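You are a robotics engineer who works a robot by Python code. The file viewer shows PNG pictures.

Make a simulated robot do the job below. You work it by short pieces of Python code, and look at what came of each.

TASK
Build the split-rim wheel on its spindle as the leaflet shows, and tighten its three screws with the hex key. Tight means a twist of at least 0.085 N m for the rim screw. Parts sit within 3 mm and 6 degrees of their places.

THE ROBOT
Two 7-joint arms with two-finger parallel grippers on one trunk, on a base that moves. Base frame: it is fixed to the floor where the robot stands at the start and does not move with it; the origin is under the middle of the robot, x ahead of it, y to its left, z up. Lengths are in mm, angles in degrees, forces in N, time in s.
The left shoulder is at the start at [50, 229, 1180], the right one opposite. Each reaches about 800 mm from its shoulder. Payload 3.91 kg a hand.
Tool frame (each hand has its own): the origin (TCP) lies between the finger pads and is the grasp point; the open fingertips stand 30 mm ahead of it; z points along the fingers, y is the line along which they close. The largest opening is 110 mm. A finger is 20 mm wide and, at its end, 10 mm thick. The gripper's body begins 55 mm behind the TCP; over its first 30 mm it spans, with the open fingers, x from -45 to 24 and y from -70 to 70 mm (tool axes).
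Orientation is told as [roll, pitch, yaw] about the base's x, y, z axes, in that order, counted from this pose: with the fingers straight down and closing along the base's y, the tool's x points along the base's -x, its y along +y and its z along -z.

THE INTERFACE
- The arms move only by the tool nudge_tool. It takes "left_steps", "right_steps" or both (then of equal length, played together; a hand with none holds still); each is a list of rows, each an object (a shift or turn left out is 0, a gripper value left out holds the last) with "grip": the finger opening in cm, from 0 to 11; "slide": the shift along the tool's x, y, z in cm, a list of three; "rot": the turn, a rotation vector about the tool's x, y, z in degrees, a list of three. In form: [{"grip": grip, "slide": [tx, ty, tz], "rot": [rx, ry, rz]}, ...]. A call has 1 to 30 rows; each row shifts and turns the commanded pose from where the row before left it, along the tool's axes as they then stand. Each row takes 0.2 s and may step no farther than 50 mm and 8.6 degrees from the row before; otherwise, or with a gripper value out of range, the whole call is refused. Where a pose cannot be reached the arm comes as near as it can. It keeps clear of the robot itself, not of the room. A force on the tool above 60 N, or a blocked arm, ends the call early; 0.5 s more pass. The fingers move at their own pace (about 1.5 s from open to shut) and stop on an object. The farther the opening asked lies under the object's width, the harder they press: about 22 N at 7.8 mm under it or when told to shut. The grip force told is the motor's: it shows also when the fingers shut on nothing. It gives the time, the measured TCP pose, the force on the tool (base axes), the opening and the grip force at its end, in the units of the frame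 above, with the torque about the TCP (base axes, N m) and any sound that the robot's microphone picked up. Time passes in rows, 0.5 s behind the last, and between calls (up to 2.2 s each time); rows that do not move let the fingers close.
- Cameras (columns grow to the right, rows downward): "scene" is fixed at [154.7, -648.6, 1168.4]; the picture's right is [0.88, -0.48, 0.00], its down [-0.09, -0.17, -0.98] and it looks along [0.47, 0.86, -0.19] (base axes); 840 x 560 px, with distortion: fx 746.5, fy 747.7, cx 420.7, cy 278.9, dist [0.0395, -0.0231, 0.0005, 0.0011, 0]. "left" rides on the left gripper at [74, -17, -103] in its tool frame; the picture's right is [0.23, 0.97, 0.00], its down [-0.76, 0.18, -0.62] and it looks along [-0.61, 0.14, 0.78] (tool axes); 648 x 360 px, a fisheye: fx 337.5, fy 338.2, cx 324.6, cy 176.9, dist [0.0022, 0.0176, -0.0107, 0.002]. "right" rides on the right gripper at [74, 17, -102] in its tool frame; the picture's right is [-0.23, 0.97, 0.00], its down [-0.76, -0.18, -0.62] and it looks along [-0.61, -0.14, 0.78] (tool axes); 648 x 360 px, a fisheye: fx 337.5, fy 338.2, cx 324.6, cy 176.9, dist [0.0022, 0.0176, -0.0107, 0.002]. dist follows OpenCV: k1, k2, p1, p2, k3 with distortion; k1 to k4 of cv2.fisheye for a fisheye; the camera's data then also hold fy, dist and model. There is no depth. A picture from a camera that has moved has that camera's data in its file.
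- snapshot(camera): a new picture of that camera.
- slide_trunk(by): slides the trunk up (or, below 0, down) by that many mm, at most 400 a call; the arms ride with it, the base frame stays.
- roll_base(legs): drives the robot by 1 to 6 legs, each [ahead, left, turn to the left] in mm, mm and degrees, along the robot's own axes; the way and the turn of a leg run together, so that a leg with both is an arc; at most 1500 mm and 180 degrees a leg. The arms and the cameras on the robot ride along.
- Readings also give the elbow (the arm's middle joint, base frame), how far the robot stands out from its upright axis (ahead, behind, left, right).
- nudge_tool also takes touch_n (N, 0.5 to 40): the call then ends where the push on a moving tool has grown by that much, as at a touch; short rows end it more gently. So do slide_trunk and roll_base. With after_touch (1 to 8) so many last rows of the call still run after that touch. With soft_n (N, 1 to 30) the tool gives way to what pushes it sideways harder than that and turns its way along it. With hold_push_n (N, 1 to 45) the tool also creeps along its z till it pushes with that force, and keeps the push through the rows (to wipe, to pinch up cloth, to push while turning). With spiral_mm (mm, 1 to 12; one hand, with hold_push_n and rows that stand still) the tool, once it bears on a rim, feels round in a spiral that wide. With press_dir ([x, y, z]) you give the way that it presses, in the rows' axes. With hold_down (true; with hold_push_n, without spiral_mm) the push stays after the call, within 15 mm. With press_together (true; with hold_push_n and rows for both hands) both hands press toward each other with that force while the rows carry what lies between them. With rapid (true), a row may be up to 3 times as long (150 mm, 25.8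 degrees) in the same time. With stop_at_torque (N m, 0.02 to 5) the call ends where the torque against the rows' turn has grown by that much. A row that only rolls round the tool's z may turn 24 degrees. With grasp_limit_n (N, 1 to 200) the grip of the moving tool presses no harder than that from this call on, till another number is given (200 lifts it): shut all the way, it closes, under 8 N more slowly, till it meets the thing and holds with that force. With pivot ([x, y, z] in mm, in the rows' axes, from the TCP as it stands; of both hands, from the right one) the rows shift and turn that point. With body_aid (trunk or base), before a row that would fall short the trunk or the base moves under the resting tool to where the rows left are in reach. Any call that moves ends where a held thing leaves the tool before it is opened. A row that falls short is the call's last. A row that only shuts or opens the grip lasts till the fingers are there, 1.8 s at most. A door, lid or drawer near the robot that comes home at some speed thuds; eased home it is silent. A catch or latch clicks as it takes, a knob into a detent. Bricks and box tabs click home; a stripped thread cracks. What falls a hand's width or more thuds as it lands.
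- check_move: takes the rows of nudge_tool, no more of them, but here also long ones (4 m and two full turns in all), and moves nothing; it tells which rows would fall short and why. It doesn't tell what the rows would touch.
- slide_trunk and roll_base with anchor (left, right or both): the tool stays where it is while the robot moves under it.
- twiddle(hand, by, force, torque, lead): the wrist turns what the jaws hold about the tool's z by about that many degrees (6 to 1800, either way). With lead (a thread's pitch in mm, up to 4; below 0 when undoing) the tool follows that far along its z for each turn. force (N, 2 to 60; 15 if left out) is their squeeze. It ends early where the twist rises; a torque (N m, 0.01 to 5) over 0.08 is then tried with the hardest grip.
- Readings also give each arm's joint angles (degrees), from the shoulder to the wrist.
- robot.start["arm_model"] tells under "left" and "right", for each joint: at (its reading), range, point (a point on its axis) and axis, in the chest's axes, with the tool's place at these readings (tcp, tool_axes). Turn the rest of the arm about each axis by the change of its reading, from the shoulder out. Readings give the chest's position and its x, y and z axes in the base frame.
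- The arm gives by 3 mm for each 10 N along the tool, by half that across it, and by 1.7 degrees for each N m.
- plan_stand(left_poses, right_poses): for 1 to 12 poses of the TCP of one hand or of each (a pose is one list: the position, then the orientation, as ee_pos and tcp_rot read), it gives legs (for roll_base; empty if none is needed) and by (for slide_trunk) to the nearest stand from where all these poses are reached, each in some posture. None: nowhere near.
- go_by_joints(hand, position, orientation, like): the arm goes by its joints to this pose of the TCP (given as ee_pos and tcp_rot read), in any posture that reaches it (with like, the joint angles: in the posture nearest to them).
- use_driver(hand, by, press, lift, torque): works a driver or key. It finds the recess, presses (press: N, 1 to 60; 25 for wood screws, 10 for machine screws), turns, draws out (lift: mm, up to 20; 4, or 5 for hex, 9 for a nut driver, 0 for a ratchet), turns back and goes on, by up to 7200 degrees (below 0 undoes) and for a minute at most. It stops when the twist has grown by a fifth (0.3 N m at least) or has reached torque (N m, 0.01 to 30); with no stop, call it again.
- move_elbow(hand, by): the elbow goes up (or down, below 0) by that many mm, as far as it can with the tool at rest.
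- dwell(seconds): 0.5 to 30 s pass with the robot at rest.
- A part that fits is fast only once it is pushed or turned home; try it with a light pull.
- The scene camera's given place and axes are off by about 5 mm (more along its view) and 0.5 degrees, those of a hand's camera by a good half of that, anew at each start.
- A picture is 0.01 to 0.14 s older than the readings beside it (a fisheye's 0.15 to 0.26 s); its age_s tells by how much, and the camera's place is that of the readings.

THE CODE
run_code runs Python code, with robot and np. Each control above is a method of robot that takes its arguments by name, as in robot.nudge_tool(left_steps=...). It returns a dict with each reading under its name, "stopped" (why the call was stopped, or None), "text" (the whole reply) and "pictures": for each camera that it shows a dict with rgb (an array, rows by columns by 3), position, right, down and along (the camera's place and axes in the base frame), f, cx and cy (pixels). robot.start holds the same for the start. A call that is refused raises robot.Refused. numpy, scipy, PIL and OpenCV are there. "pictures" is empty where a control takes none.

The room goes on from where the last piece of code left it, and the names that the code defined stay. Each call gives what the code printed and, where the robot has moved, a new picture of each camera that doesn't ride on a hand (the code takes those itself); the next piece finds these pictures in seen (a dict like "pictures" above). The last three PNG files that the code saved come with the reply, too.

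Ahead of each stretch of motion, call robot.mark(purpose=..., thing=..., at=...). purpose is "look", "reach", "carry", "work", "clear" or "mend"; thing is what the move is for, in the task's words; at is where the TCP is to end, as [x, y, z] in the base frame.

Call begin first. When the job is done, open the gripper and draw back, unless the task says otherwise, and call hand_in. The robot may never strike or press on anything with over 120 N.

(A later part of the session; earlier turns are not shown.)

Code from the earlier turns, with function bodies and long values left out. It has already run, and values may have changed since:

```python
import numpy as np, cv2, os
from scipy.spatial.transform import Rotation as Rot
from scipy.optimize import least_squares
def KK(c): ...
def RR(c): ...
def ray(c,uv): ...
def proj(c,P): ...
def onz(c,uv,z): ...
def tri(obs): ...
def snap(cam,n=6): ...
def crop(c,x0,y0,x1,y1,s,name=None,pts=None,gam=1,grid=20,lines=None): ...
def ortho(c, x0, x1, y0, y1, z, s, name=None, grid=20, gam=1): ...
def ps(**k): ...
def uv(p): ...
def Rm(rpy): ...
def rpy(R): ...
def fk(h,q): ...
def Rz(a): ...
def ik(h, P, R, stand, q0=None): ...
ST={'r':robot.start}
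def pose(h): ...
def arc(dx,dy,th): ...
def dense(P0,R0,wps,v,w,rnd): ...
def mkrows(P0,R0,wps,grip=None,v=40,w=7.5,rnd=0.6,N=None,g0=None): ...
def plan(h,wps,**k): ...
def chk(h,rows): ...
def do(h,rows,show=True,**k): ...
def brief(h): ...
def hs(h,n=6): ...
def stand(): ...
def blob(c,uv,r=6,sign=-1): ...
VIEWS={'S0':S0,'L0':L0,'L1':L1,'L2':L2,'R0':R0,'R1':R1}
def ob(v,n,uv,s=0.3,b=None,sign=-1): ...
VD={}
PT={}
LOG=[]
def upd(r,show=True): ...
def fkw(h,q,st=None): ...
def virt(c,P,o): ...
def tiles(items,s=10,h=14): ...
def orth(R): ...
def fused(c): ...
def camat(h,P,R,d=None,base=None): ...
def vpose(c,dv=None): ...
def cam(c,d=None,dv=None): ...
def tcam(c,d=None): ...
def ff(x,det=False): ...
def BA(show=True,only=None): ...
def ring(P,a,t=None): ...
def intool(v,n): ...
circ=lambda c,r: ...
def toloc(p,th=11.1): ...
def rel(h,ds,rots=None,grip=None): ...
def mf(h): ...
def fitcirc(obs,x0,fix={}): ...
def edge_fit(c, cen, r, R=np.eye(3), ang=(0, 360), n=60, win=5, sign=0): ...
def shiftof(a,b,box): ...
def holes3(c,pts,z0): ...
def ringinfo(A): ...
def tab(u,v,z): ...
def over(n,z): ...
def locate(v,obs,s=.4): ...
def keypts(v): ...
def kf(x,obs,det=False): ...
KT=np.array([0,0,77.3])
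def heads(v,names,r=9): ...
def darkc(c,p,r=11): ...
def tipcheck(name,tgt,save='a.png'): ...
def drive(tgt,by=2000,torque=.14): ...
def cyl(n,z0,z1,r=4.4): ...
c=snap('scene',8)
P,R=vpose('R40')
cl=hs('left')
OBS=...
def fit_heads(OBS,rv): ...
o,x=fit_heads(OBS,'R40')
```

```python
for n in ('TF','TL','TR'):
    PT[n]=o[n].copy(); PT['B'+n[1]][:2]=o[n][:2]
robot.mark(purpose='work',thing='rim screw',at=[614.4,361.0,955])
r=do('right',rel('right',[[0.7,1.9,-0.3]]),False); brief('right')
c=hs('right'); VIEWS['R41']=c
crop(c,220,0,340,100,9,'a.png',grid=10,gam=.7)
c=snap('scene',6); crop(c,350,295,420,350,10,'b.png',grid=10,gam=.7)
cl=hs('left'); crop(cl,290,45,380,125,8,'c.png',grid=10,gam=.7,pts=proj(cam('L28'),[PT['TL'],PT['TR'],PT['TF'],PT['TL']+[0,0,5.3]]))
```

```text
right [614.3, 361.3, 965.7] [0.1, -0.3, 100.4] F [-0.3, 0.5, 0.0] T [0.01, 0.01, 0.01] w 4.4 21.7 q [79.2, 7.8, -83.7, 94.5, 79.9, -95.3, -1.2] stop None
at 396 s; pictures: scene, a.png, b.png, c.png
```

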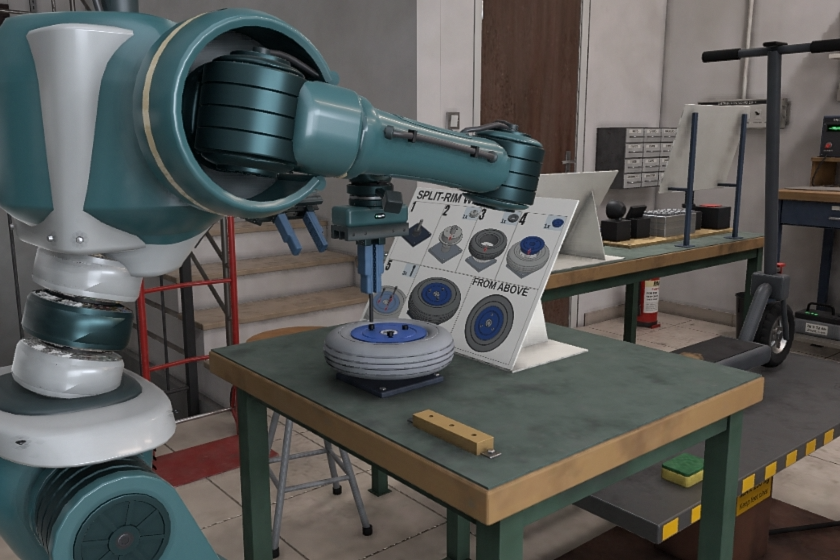

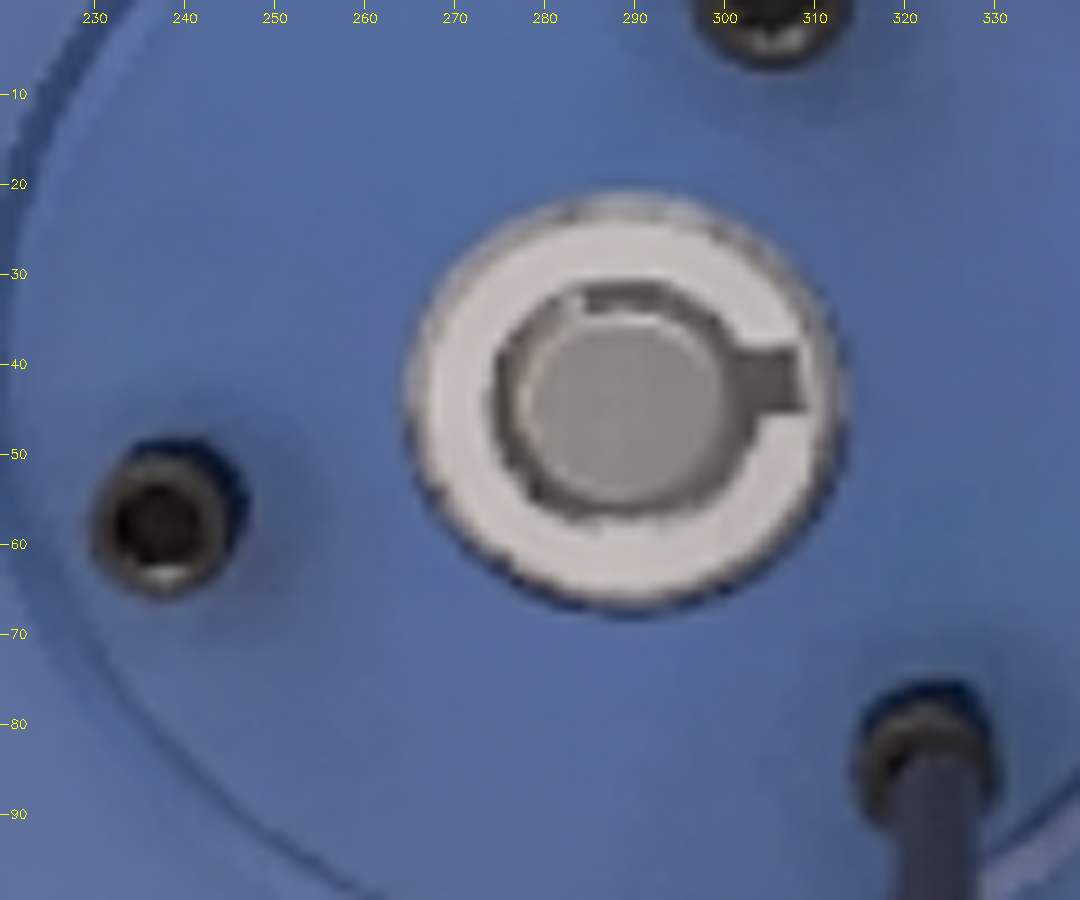

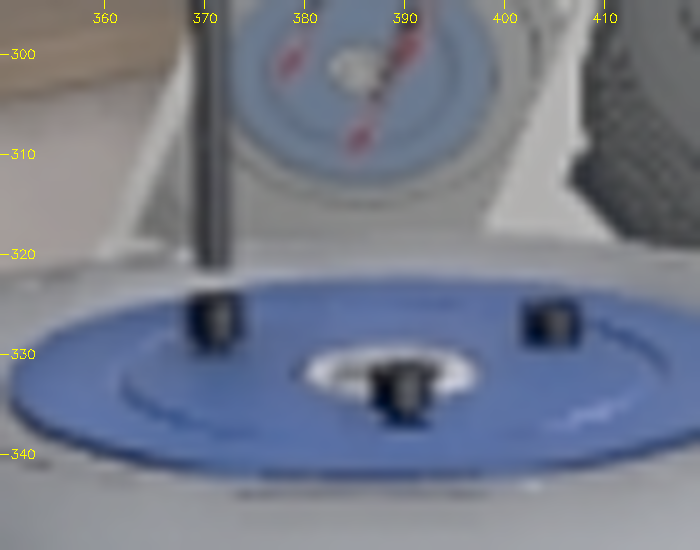

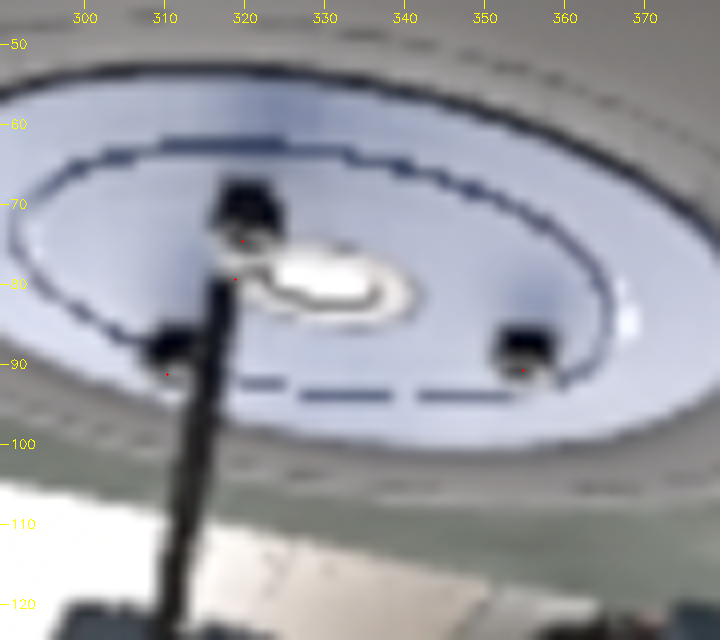

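```python
r=drive('TL')
c=snap('scene',6); crop(c,350,295,420,350,10,'b.png',grid=10,gam=.7)
cl=hs('left'); crop(cl,290,45,380,125,8,'c.png',grid=10,gam=.7,pts=proj(cam('L28'),[PT['TL'],PT['TR'],PT['TF']]))
```

```text
right [614.3, 360.1, 965.4] [0.0, -0.5, -42.2] F [0.7, 0.4, 0.6] T [0.0, 0.01, 0.04] w 4.4 22.1 q [63.4, 3.4, -66.6, 94.5, 62.8, -111.7, 136.1] stop None
dt 57.2 elbow [611.7, 79.4, 1052.2] ['turned: 342.0'] []
at 453 s; pictures: scene, b.png, c.png
```

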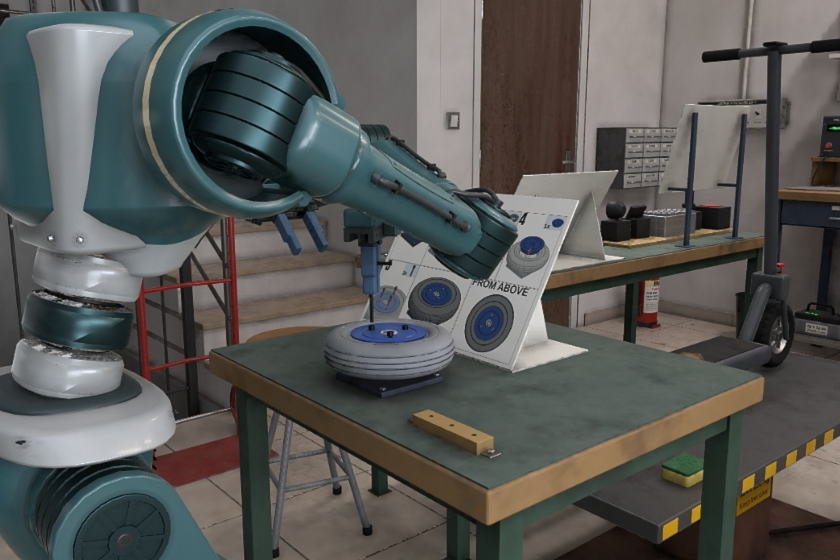

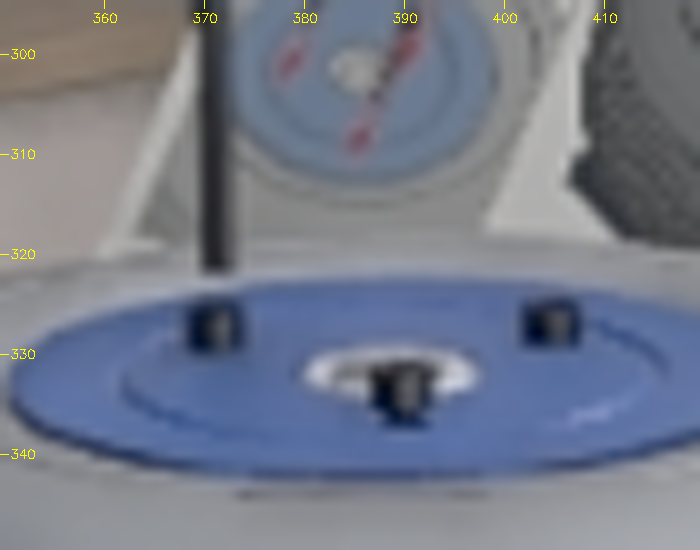

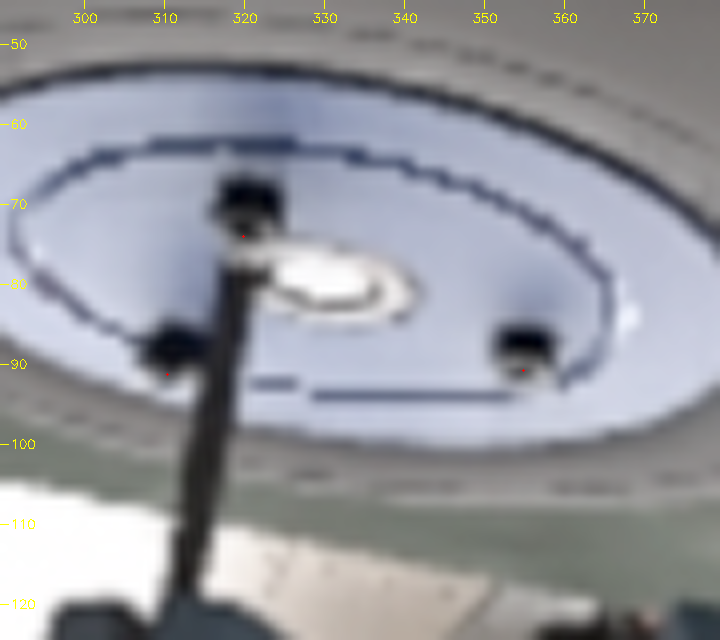

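```python
for l in LOG[-14:]:
    print(round(l['clock'],1),l['right_ee_pos'],l['right_tcp_rot'],l['right_joint angles'],l['right_elbow'],l.get('turned'),l['stopped'])
c=hs('right'); VIEWS['R42']=c
crop(c,220,0,430,150,5,'a.png',grid=10,gam=.7,pts=np.r_[proj(cam('R42'),[PT[n] for n in('TF','TL','TR','sp')]),proj(tcam(c),[KT])])
c=snap('scene',8); VIEWS['S42']=c; crop(c,360,315,415,345,18,'b.png',grid=10,gam=.7,pts=proj(cam('S42'),np.r_[cyl('L',0,5),cyl('F',0,5)]))
```

```text
278.7 [596.6, 434.9, 976.7] [45.0, -0.1, 10.5] [53.2, 12.4, -61.9, 103.6, 65.5, -69.2, 78.2] [597.8, 23.4, 1004.9] None None
280.8 [596.7, 434.8, 976.5] [44.9, -0.1, 10.5] [53.2, 12.4, -61.9, 103.6, 65.5, -69.2, 78.2] [597.8, 23.4, 1004.9] None None
283.2 [663.3, 343.3, 1024.3] [0.1, 0.2, 100.1] [99.0, 11.3, -94.8, 89.4, 98.8, -87.2, -9.0] [645.3, 42.1, 1226.5] None None
284.9 [663.3, 342.2, 965.0] [-0.2, -0.3, 99.9] [94.0, 11.4, -99.3, 90.2, 93.7, -81.2, -8.2] [652.0, 43.6, 1197.2] None None
285.4 [662.5, 342.1, 965.4] [-0.2, -0.3, 99.9] [94.0, 11.3, -99.3, 90.2, 93.7, -81.2, -8.1] [651.9, 43.4, 1198.6] None None
341.4 [663.0, 341.1, 964.6] [0.1, 0.1, -57.0] [70.9, 9.6, -71.7, 90.1, 70.6, -104.1, 145.5] [635.1, 48.1, 1084.6] 342.0 None
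342.8 [663.0, 340.0, 965.8] [0.2, 0.1, -57.0] [97.5, 10.8, -103.8, 90.2, 97.4, -77.5, 148.3] [650.2, 46.7, 1217.4] None None
343.3 [660.1, 342.6, 966.5] [0.1, 0.0, -56.8] [97.4, 10.5, -103.7, 90.0, 97.4, -77.6, 148.3] [650.2, 47.8, 1216.6] None None
391.4 [660.5, 341.8, 954.9] [-0.6, 0.0, 111.7] [79.9, 11.6, -85.2, 90.2, 79.5, -92.7, -20.2] [645.1, 39.7, 1134.1] 4.0 the twist has grown
392.6 [660.9, 341.9, 954.9] [-0.5, 0.0, 109.4] [79.7, 11.6, -84.9, 90.0, 79.4, -92.8, -18.1] [646.7, 39.1, 1130.0] None stopped in row 3 (right hand): the torque grew by the amount asked; the commanded pose is now the measured one
393.7 [661.6, 343.1, 968.7] [-0.5, 0.2, 110.8] [80.9, 11.6, -84.0, 90.1, 80.6, -94.0, -19.6] [645.5, 39.9, 1139.1] None None
395.4 [613.2, 359.3, 966.4] [0.1, -0.3, 100.4] [79.1, 8.1, -83.7, 95.1, 79.9, -95.3, -1.0] [644.1, 60.9, 1128.7] None None
395.8 [614.3, 361.3, 965.7] [0.1, -0.3, 100.4] [79.2, 7.8, -83.7, 94.5, 79.9, -95.3, -1.2] [643.7, 63.0, 1130.0] None None
453.0 [614.3, 360.1, 965.4] [0.0, -0.5, -42.2] [63.4, 3.4, -66.6, 94.5, 62.8, -111.7, 136.1] [611.7, 79.4, 1052.2] 342.0 None
at 453 s; pictures: a.png, b.png
```

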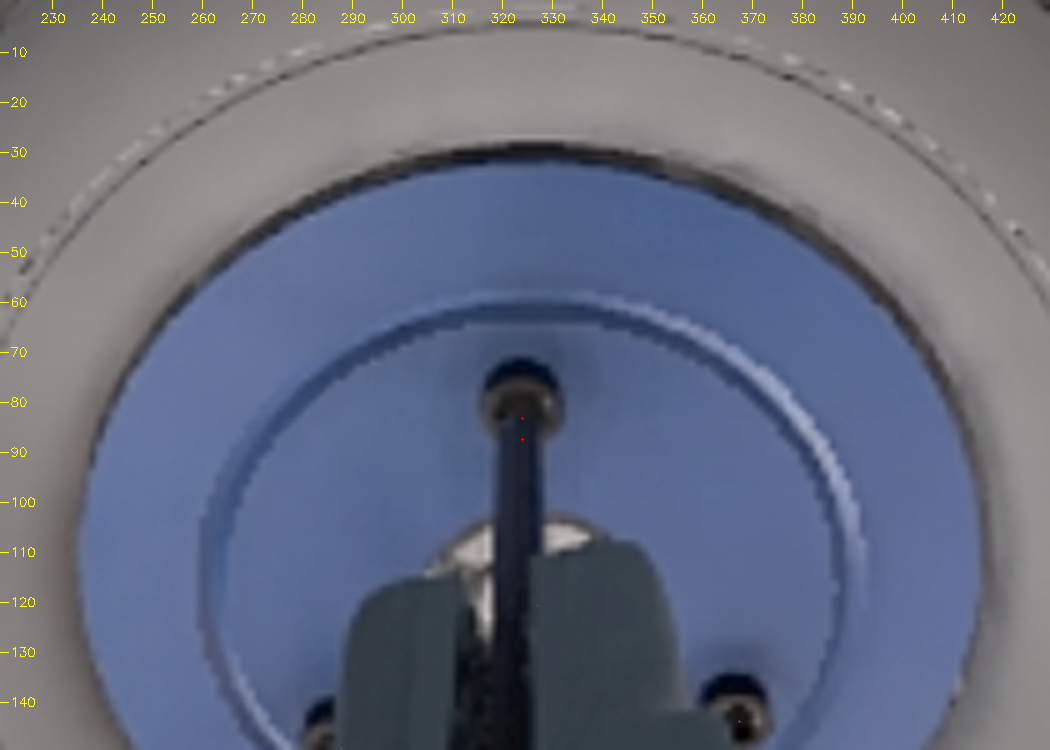

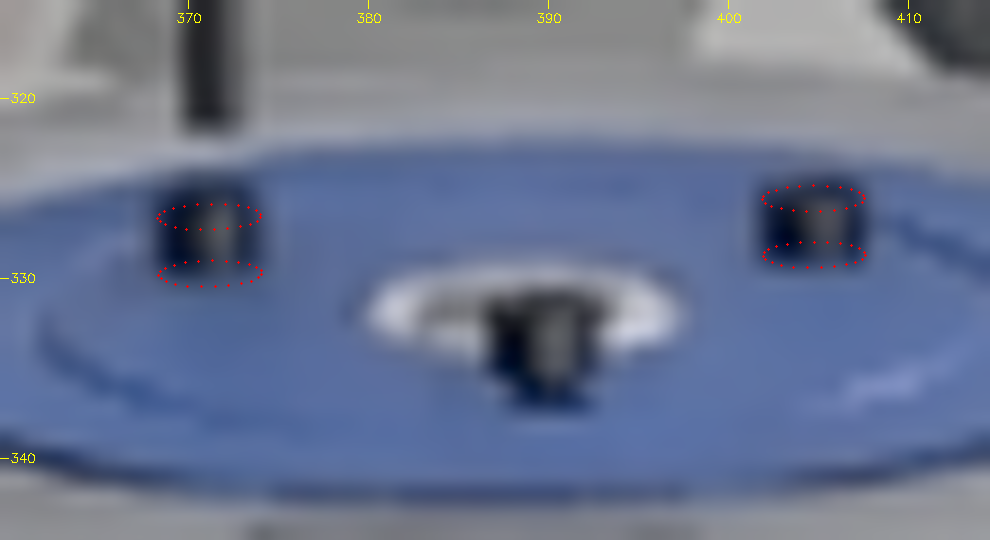

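```python
PT['TL'][2]=882.3
robot.mark(purpose='work',thing='rim screw',at=[614.4,361.0,955])
r=upd(robot.move_elbow(hand='right',by=150),False); brief('right'); print(r['right_elbow'])
def look(name):
    c=hs('right'); VIEWS[name]=c
    crop(c,290,55,360,110,12,'a.png',grid=10,gam=.6,pts=np.r_[proj(tcam(c),[KT,KT+[0,0,5]])])
    c=snap('scene',8); VIEWS['S'+name[1:]]=c; crop(c,360,315,415,345,16,'b.png',grid=10,gam=.7,pts=proj(cam(c),[PT[n] for n in('TF','TL','TR')]))
    cl=hs('left'); crop(cl,295,55,370,105,12,'c.png',grid=10,gam=.7,pts=proj(cam('L28'),[PT['TL'],PT['TR'],PT['TF']]))
look('R43')
```

```text
right [614.3, 360.4, 965.5] [0.0, -0.5, -42.3] F [-0.6, 0.6, -0.1] T [0.03, -0.02, 0.03] w 4.4 21.9 q [91.2, 7.3, -97.4, 94.4, 90.4, -83.0, 142.9] stop None
[649.1, 65.3, 1195.9]
at 454 s; pictures: scene, a.png, b.png, c.png
```

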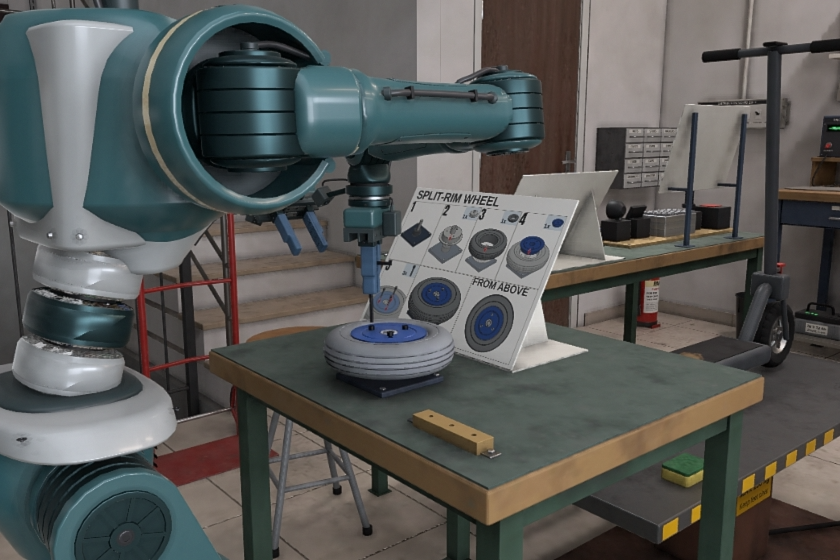

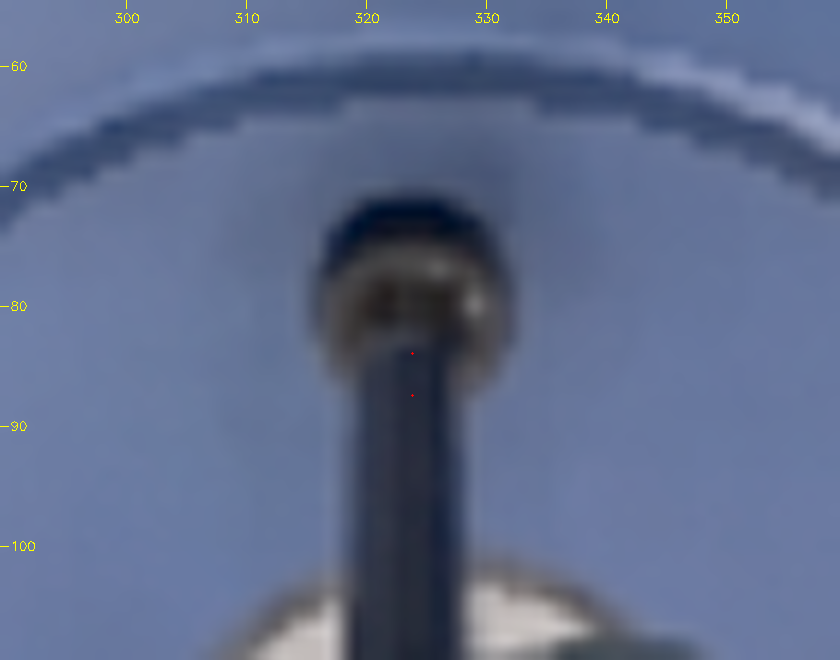

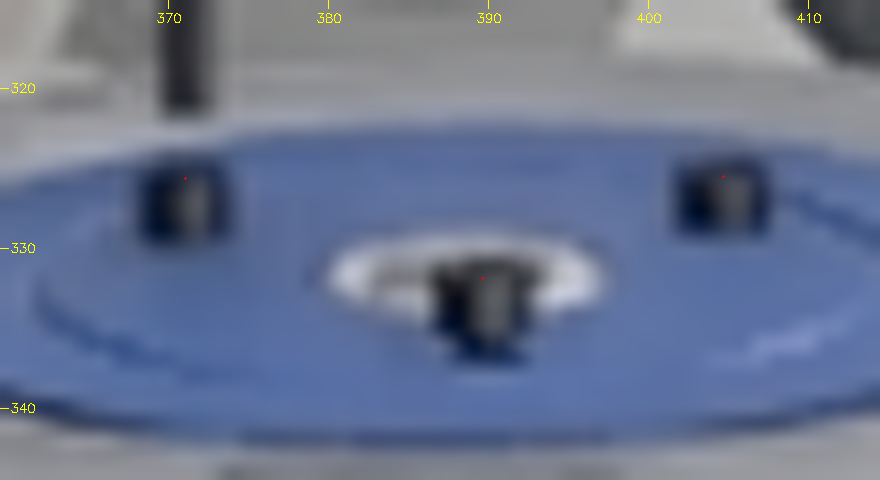

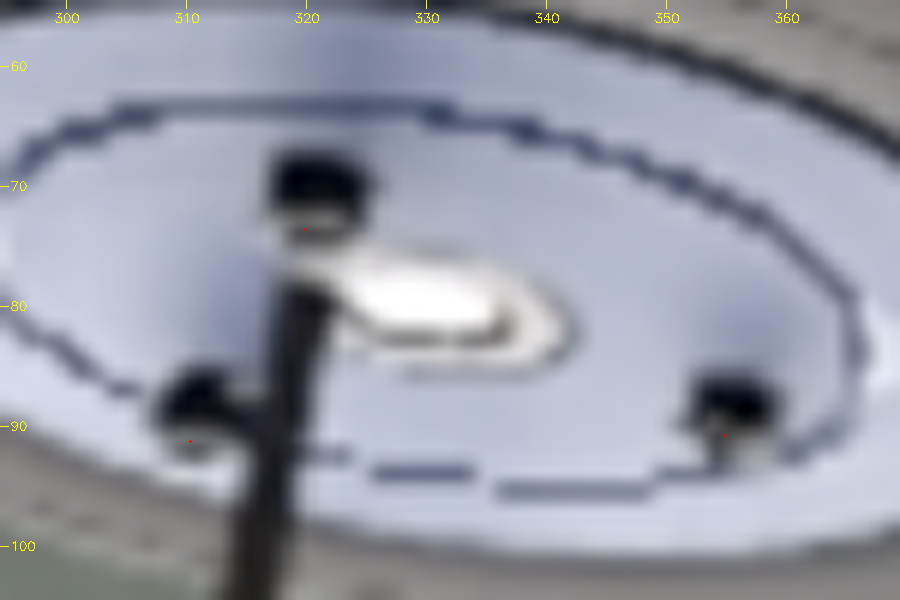

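```python
r=drive('TL'); print(PT['TL'])
look('R44')
```

```text
right [614.0, 360.4, 955.4] [0.2, -1.2, 46.0] F [-0.7, 1.6, -0.6] T [-0.02, 0.04, -0.02] w 4.4 22.1 q [74.3, 7.9, -81.6, 95.3, 74.0, -96.6, 52.9] stop the twist has grown
dt 22.5 elbow [637.0, 61.0, 1113.3] ['turned: 395.0', 'stopped: the twist has grown'] []
[614.42501829 361.04753723 881.42222222]
at 477 s; pictures: scene, a.png, b.png, c.png
```

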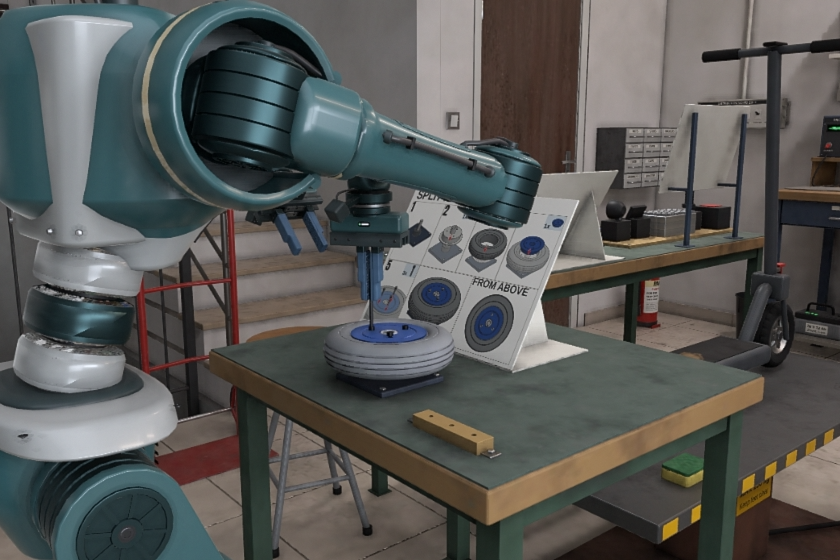

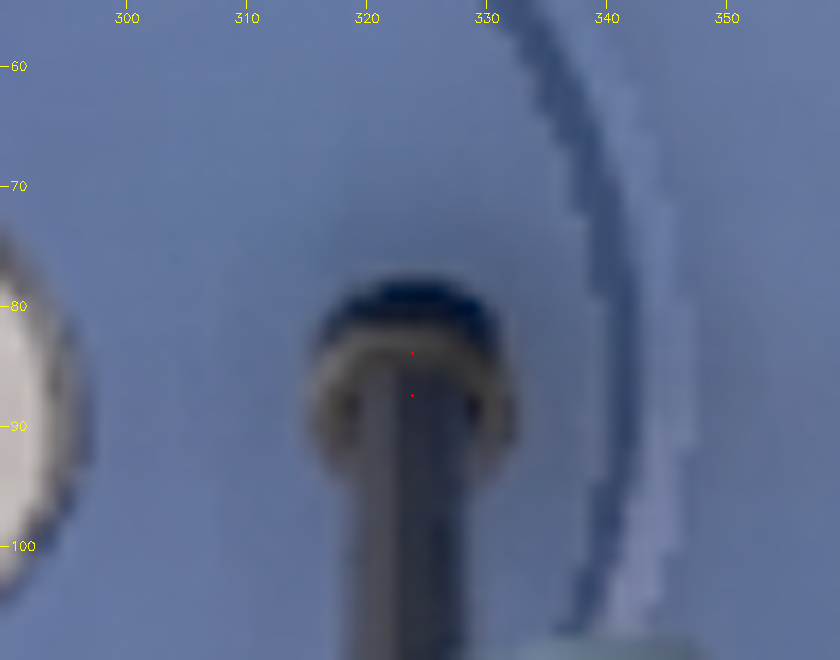

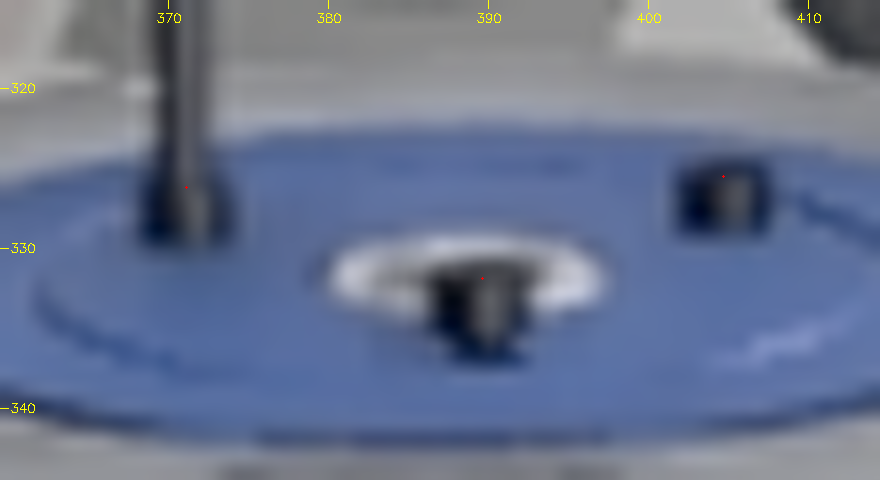

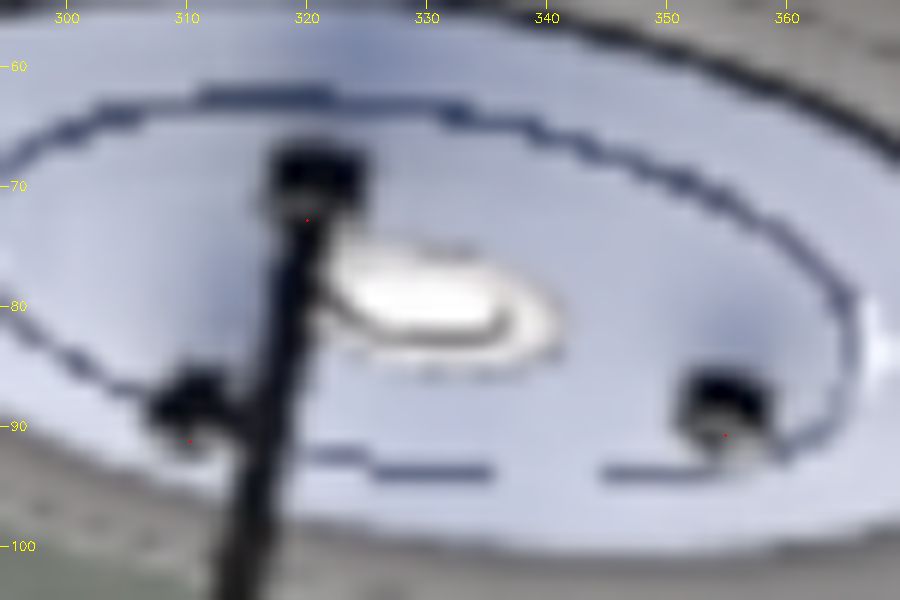

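```python
y0=ST['r']['right_tcp_rot'][2]
r=do('right',[{'rot':[0,0,1.2]}]*12,False,stop_at_torque=0.12); brief('right'); print('turned',y0-r['right_tcp_rot'][2]); print([l for l in r['text'].split('\n') if 'sound' in l])
ts=[]
for i in range(12):
    s=robot.snapshot(camera='scene'); ts.append(s.get('right_torque'))
print(ts)
```

```text
right [614.2, 360.4, 955.4] [0.1, -1.1, 40.3] F [-0.5, 0.2, -0.8] T [-0.02, -0.01, 0.09] w 4.4 22.3 q [73.8, 7.8, -81.1, 95.2, 73.5, -97.1, 58.3] stop stopped in row 6 (right hand): the torque grew by the amount asked; the commanded pose is now the measured one
turned 5.700000000000003
[]
[None, None, None, None, None, None, None, None, None, None, None, None]
at 479 s; pictures: scene
```

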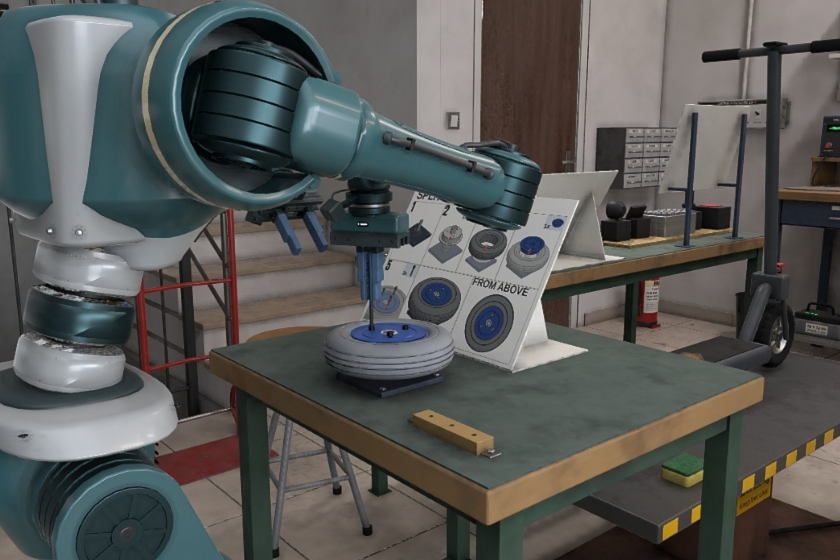

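```python
def twist(n=4,s=.5):
    t=[]
    for i in range(n):
        r=upd(robot.dwell(seconds=s),False); t.append(r['right_torque'])
    print(t, np.mean(t,0).round(3)); return np.mean(t,0)[2]
twist(4)
print(ST['r']['text'])
```

```text
[[-0.02, -0.01, 0.06], [-0.02, -0.04, 0.06], [-0.01, -0.03, 0.05], [-0.02, -0.03, 0.09]] [-0.018 -0.028  0.065]
clock: 480.6
left_ee_pos: [573.0, 539.9, 1003.9]
left_tcp_rot: [0.5, -45.2, -79.6]
left_contact_force: [0.5, -0.5, -0.4]
left_mean force: [-0.18, -0.19, 0.12]
left_torque: [-0.01, -0.07, 0.03]
left_grip_width: 39.7
left_gripper_force: 0.1
left_joint angles: [68.3, 73.9, -75.1, 109.9, 123.6, -64.4, -68.5]
left_elbow: [263.2, 761.7, 1158.4]
right_ee_pos: [614.2, 360.4, 955.4]
right_tcp_rot: [0.1, -1.2, 40.4]
right_contact_force: [0.6, -0.3, 0.8]
right_mean force: [0.33, -0.26, 0.14]
right_torque: [-0.02, -0.03, 0.09]
right_grip_width: 4.4
right_gripper_force: 22.1
right_joint angles: [73.8, 7.8, -81.1, 95.2, 73.5, -97.1, 58.2]
right_elbow: [639.9, 61.8, 1111.0]
trunk travel left (down, up): [-413.0, 90.0]
robot x, y, heading: [239.3, 221.6, 13.6]
stands out: [459.0, 295.0, 586.0, 303.0]
chest position: [239.4, 222.1, 1193.1]
chest axes: [[0.9721, 0.2348, 0.0], [-0.2348, 0.9721, 0.0], [0.0, 0.0, 1.0]]
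at 481 s; pictures: scene
```

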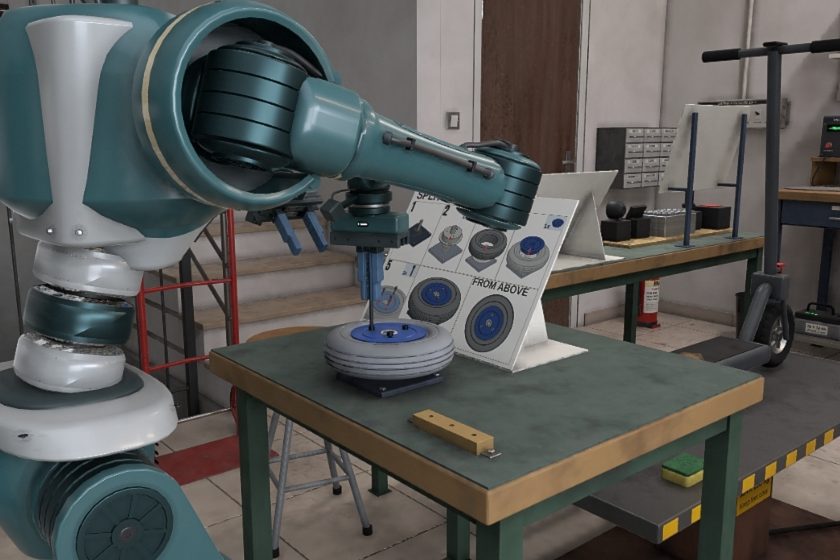

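```python
y0=ST['r']['right_tcp_rot'][2]
r=do('right',[{'rot':[0,0,0.4]}]*10,False,stop_at_torque=0.08); brief('right'); print('turned',y0-r['right_tcp_rot'][2]); print([l for l in r['text'].split('\n') if 'sound' in l])
twist(4)
```

```text
right [614.0, 360.7, 955.4] [-0.2, -1.1, 39.7] F [0.7, 0.2, 0.6] T [-0.01, 0.02, 0.08] w 4.6 22.0 q [73.8, 7.5, -81.2, 95.1, 73.4, -97.3, 58.9] stop stopped in row 4 (right hand): the torque grew by the amount asked; the commanded pose is now the measured one
turned 0.6999999999999957
[]
[[-0.04, -0.01, 0.09], [-0.02, 0.0, 0.08], [-0.03, 0.04, 0.09], [-0.05, 0.0, 0.09]] [-0.035  0.008  0.088]
at 484 s; pictures: scene
```

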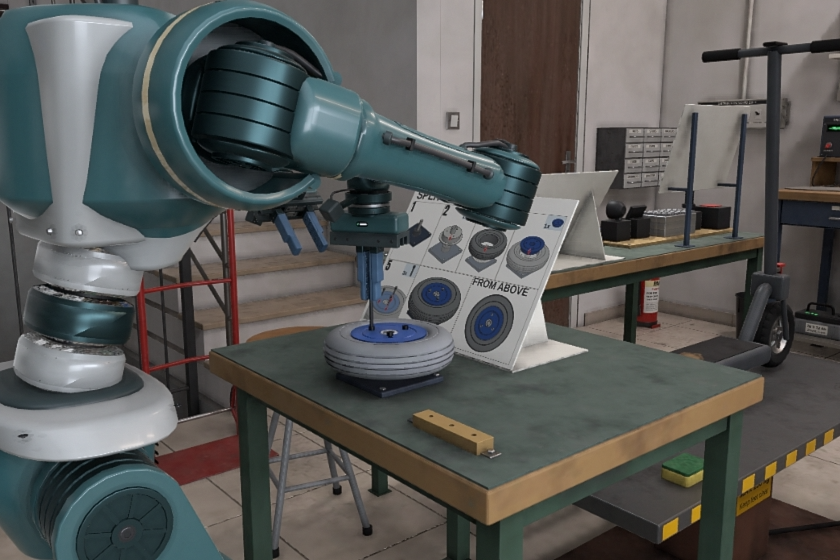

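```python
PT['TL'][2]=881.0
robot.mark(purpose='reach',thing='rim screw',at=[621.1,310.0,966])
rows=rel('right',[[0,0,0],[0,0,4],[0,0,10]],rots=[[0,0,3.0],None,None])
r=do('right',rows,False,touch_n=10); brief('right')
if r['stopped'] is None:
    r=upd(robot.move_elbow(hand='right',by=110),False); brief('right')
    Rd2=Rm([0,0,r['right_tcp_rot'][2]])
    Pt=PT['TR']+[0,-0.5,5.5]-Rd2@KT
    r=do('right',plan('right',[(Pt,Rd2)],v=18),False); brief('right'); print(Pt,r['right_elbow'])
    look('R45')
```

```text
right [614.1, 360.9, 968.9] [0.0, -1.1, 42.6] F [0.1, 0.3, -0.3] T [0.05, 0.01, 0.02] w 4.6 22.6 q [75.1, 7.4, -80.1, 95.3, 74.8, -98.5, 56.3] stop None
right [613.6, 361.1, 968.8] [0.0, -1.1, 42.6] F [0.0, -0.4, -0.6] T [0.01, -0.01, -0.01] w 4.6 21.9 q [98.4, 6.4, -105.0, 95.4, 96.3, -74.9, 58.2] stop None
right [622.1, 307.8, 966.5] [0.0, -0.2, 42.6] F [0.5, -1.0, 0.2] T [0.03, -0.04, 0.01] w 4.6 22.1 q [98.6, 16.0, -105.7, 103.8, 95.0, -75.0, 57.0] stop None
[621.06754329 309.48391465 966.18333628] [650.8, 18.7, 1233.7]
at 488 s; pictures: scene, a.png, b.png, c.png
```

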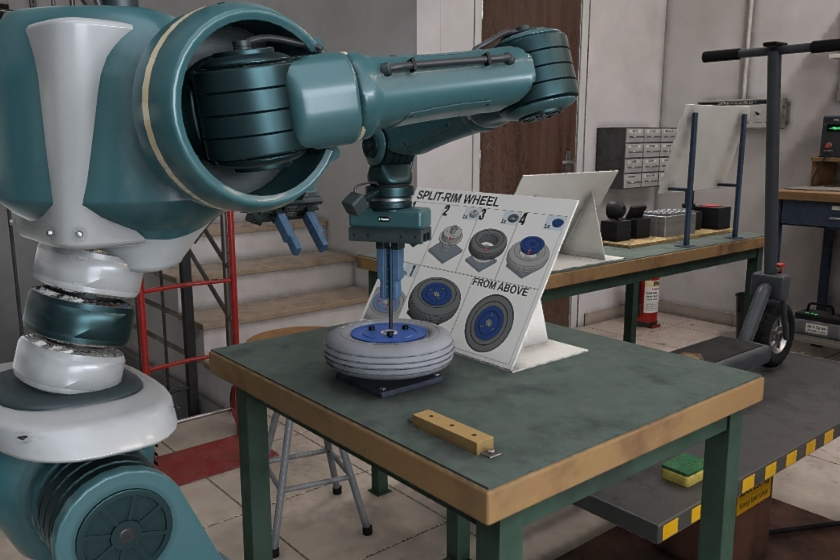

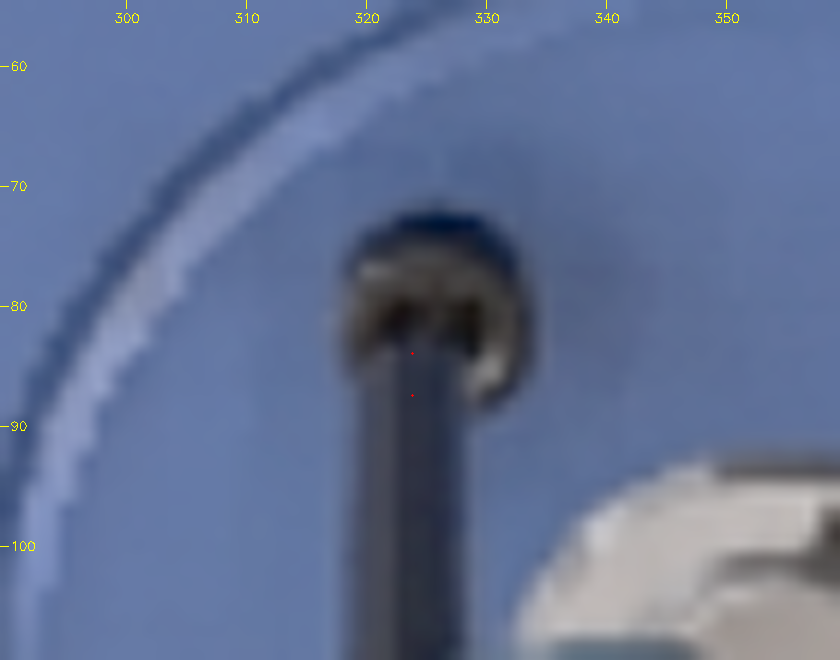

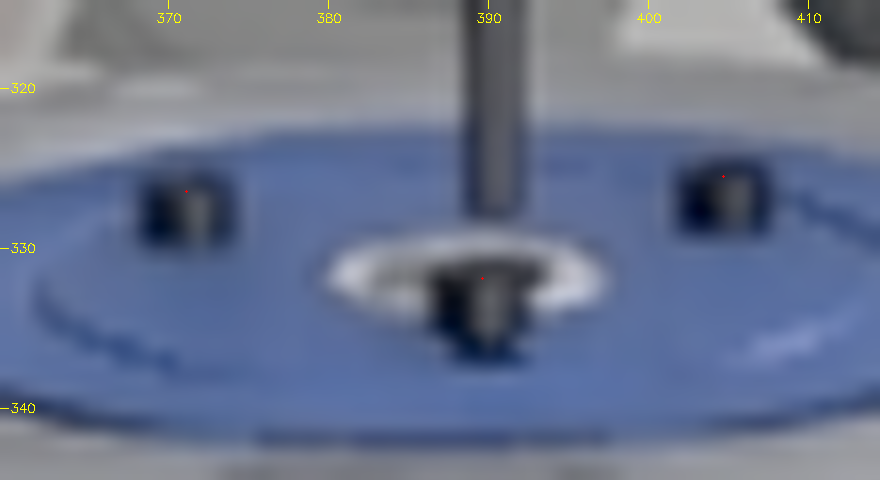

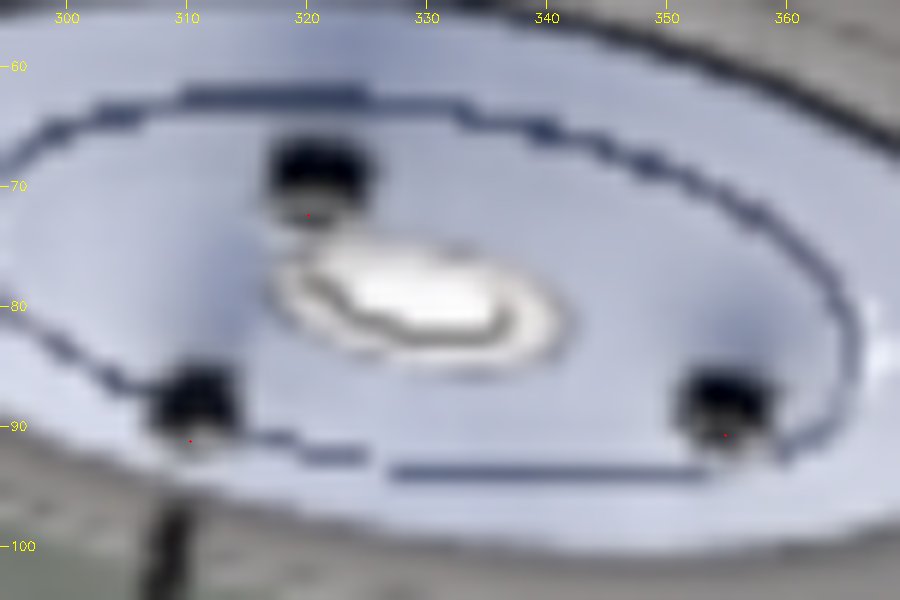

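```python
robot.mark(purpose='work',thing='rim screw',at=[621.1,310.0,955])
r=drive('TR'); print(PT['TR'])
look('R46')
```

```text
right [619.3, 308.9, 963.1] [0.3, -0.9, -45.4] F [-0.1, -0.2, -0.4] T [0.02, -0.01, 0.04] w 4.6 22.3 q [64.7, 14.1, -69.7, 104.1, 67.6, -108.6, 140.8] stop None
dt 63.9 elbow [627.0, 23.0, 1067.8] ['turned: 534.0'] []
[621.06754329 309.98391465 882.19666961]
at 552 s; pictures: scene, a.png, b.png, c.png
```

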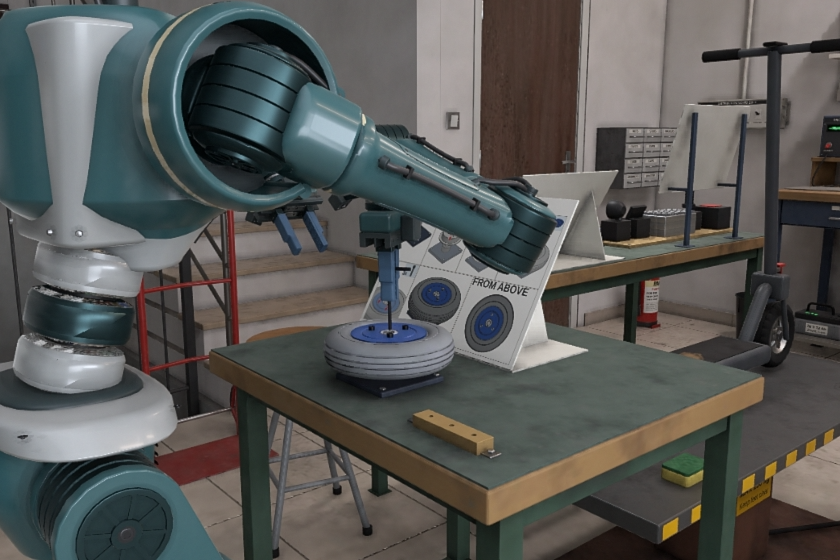

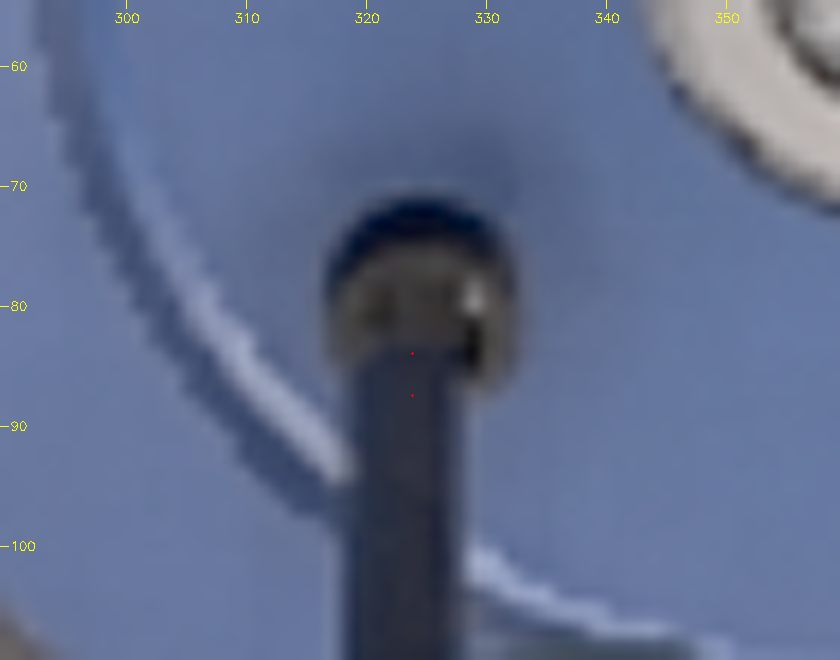

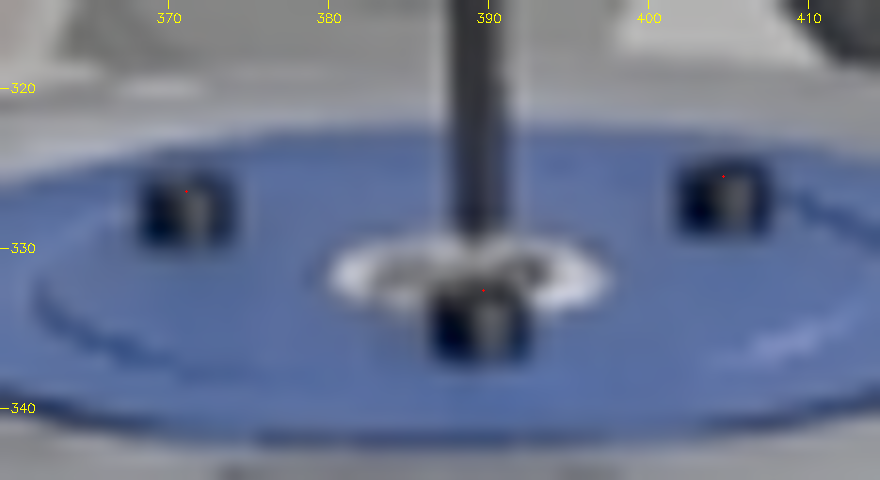

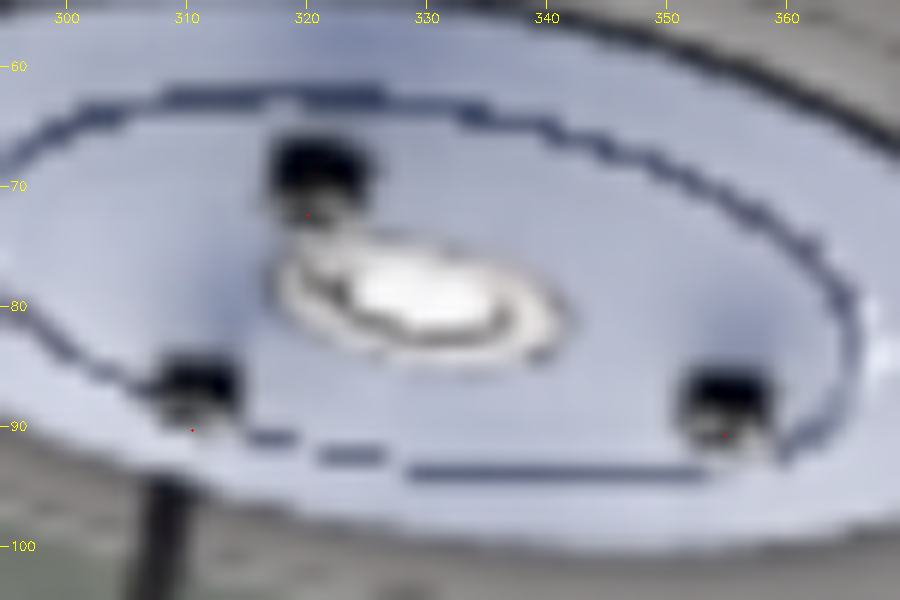

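```python
PT['TR'][2]=881.3
r=upd(robot.move_elbow(hand='right',by=110),False); brief('right'); print(r['right_elbow'])
look('R47')
```

```text
right [619.3, 308.9, 962.9] [0.2, -0.6, -45.5] F [0.5, -0.7, -1.2] T [-0.03, -0.01, 0.01] w 4.6 21.6 q [89.4, 17.3, -95.4, 104.1, 87.6, -85.1, 146.0] stop None
[652.9, 11.0, 1183.5]
at 553 s; pictures: scene, a.png, b.png, c.png
```

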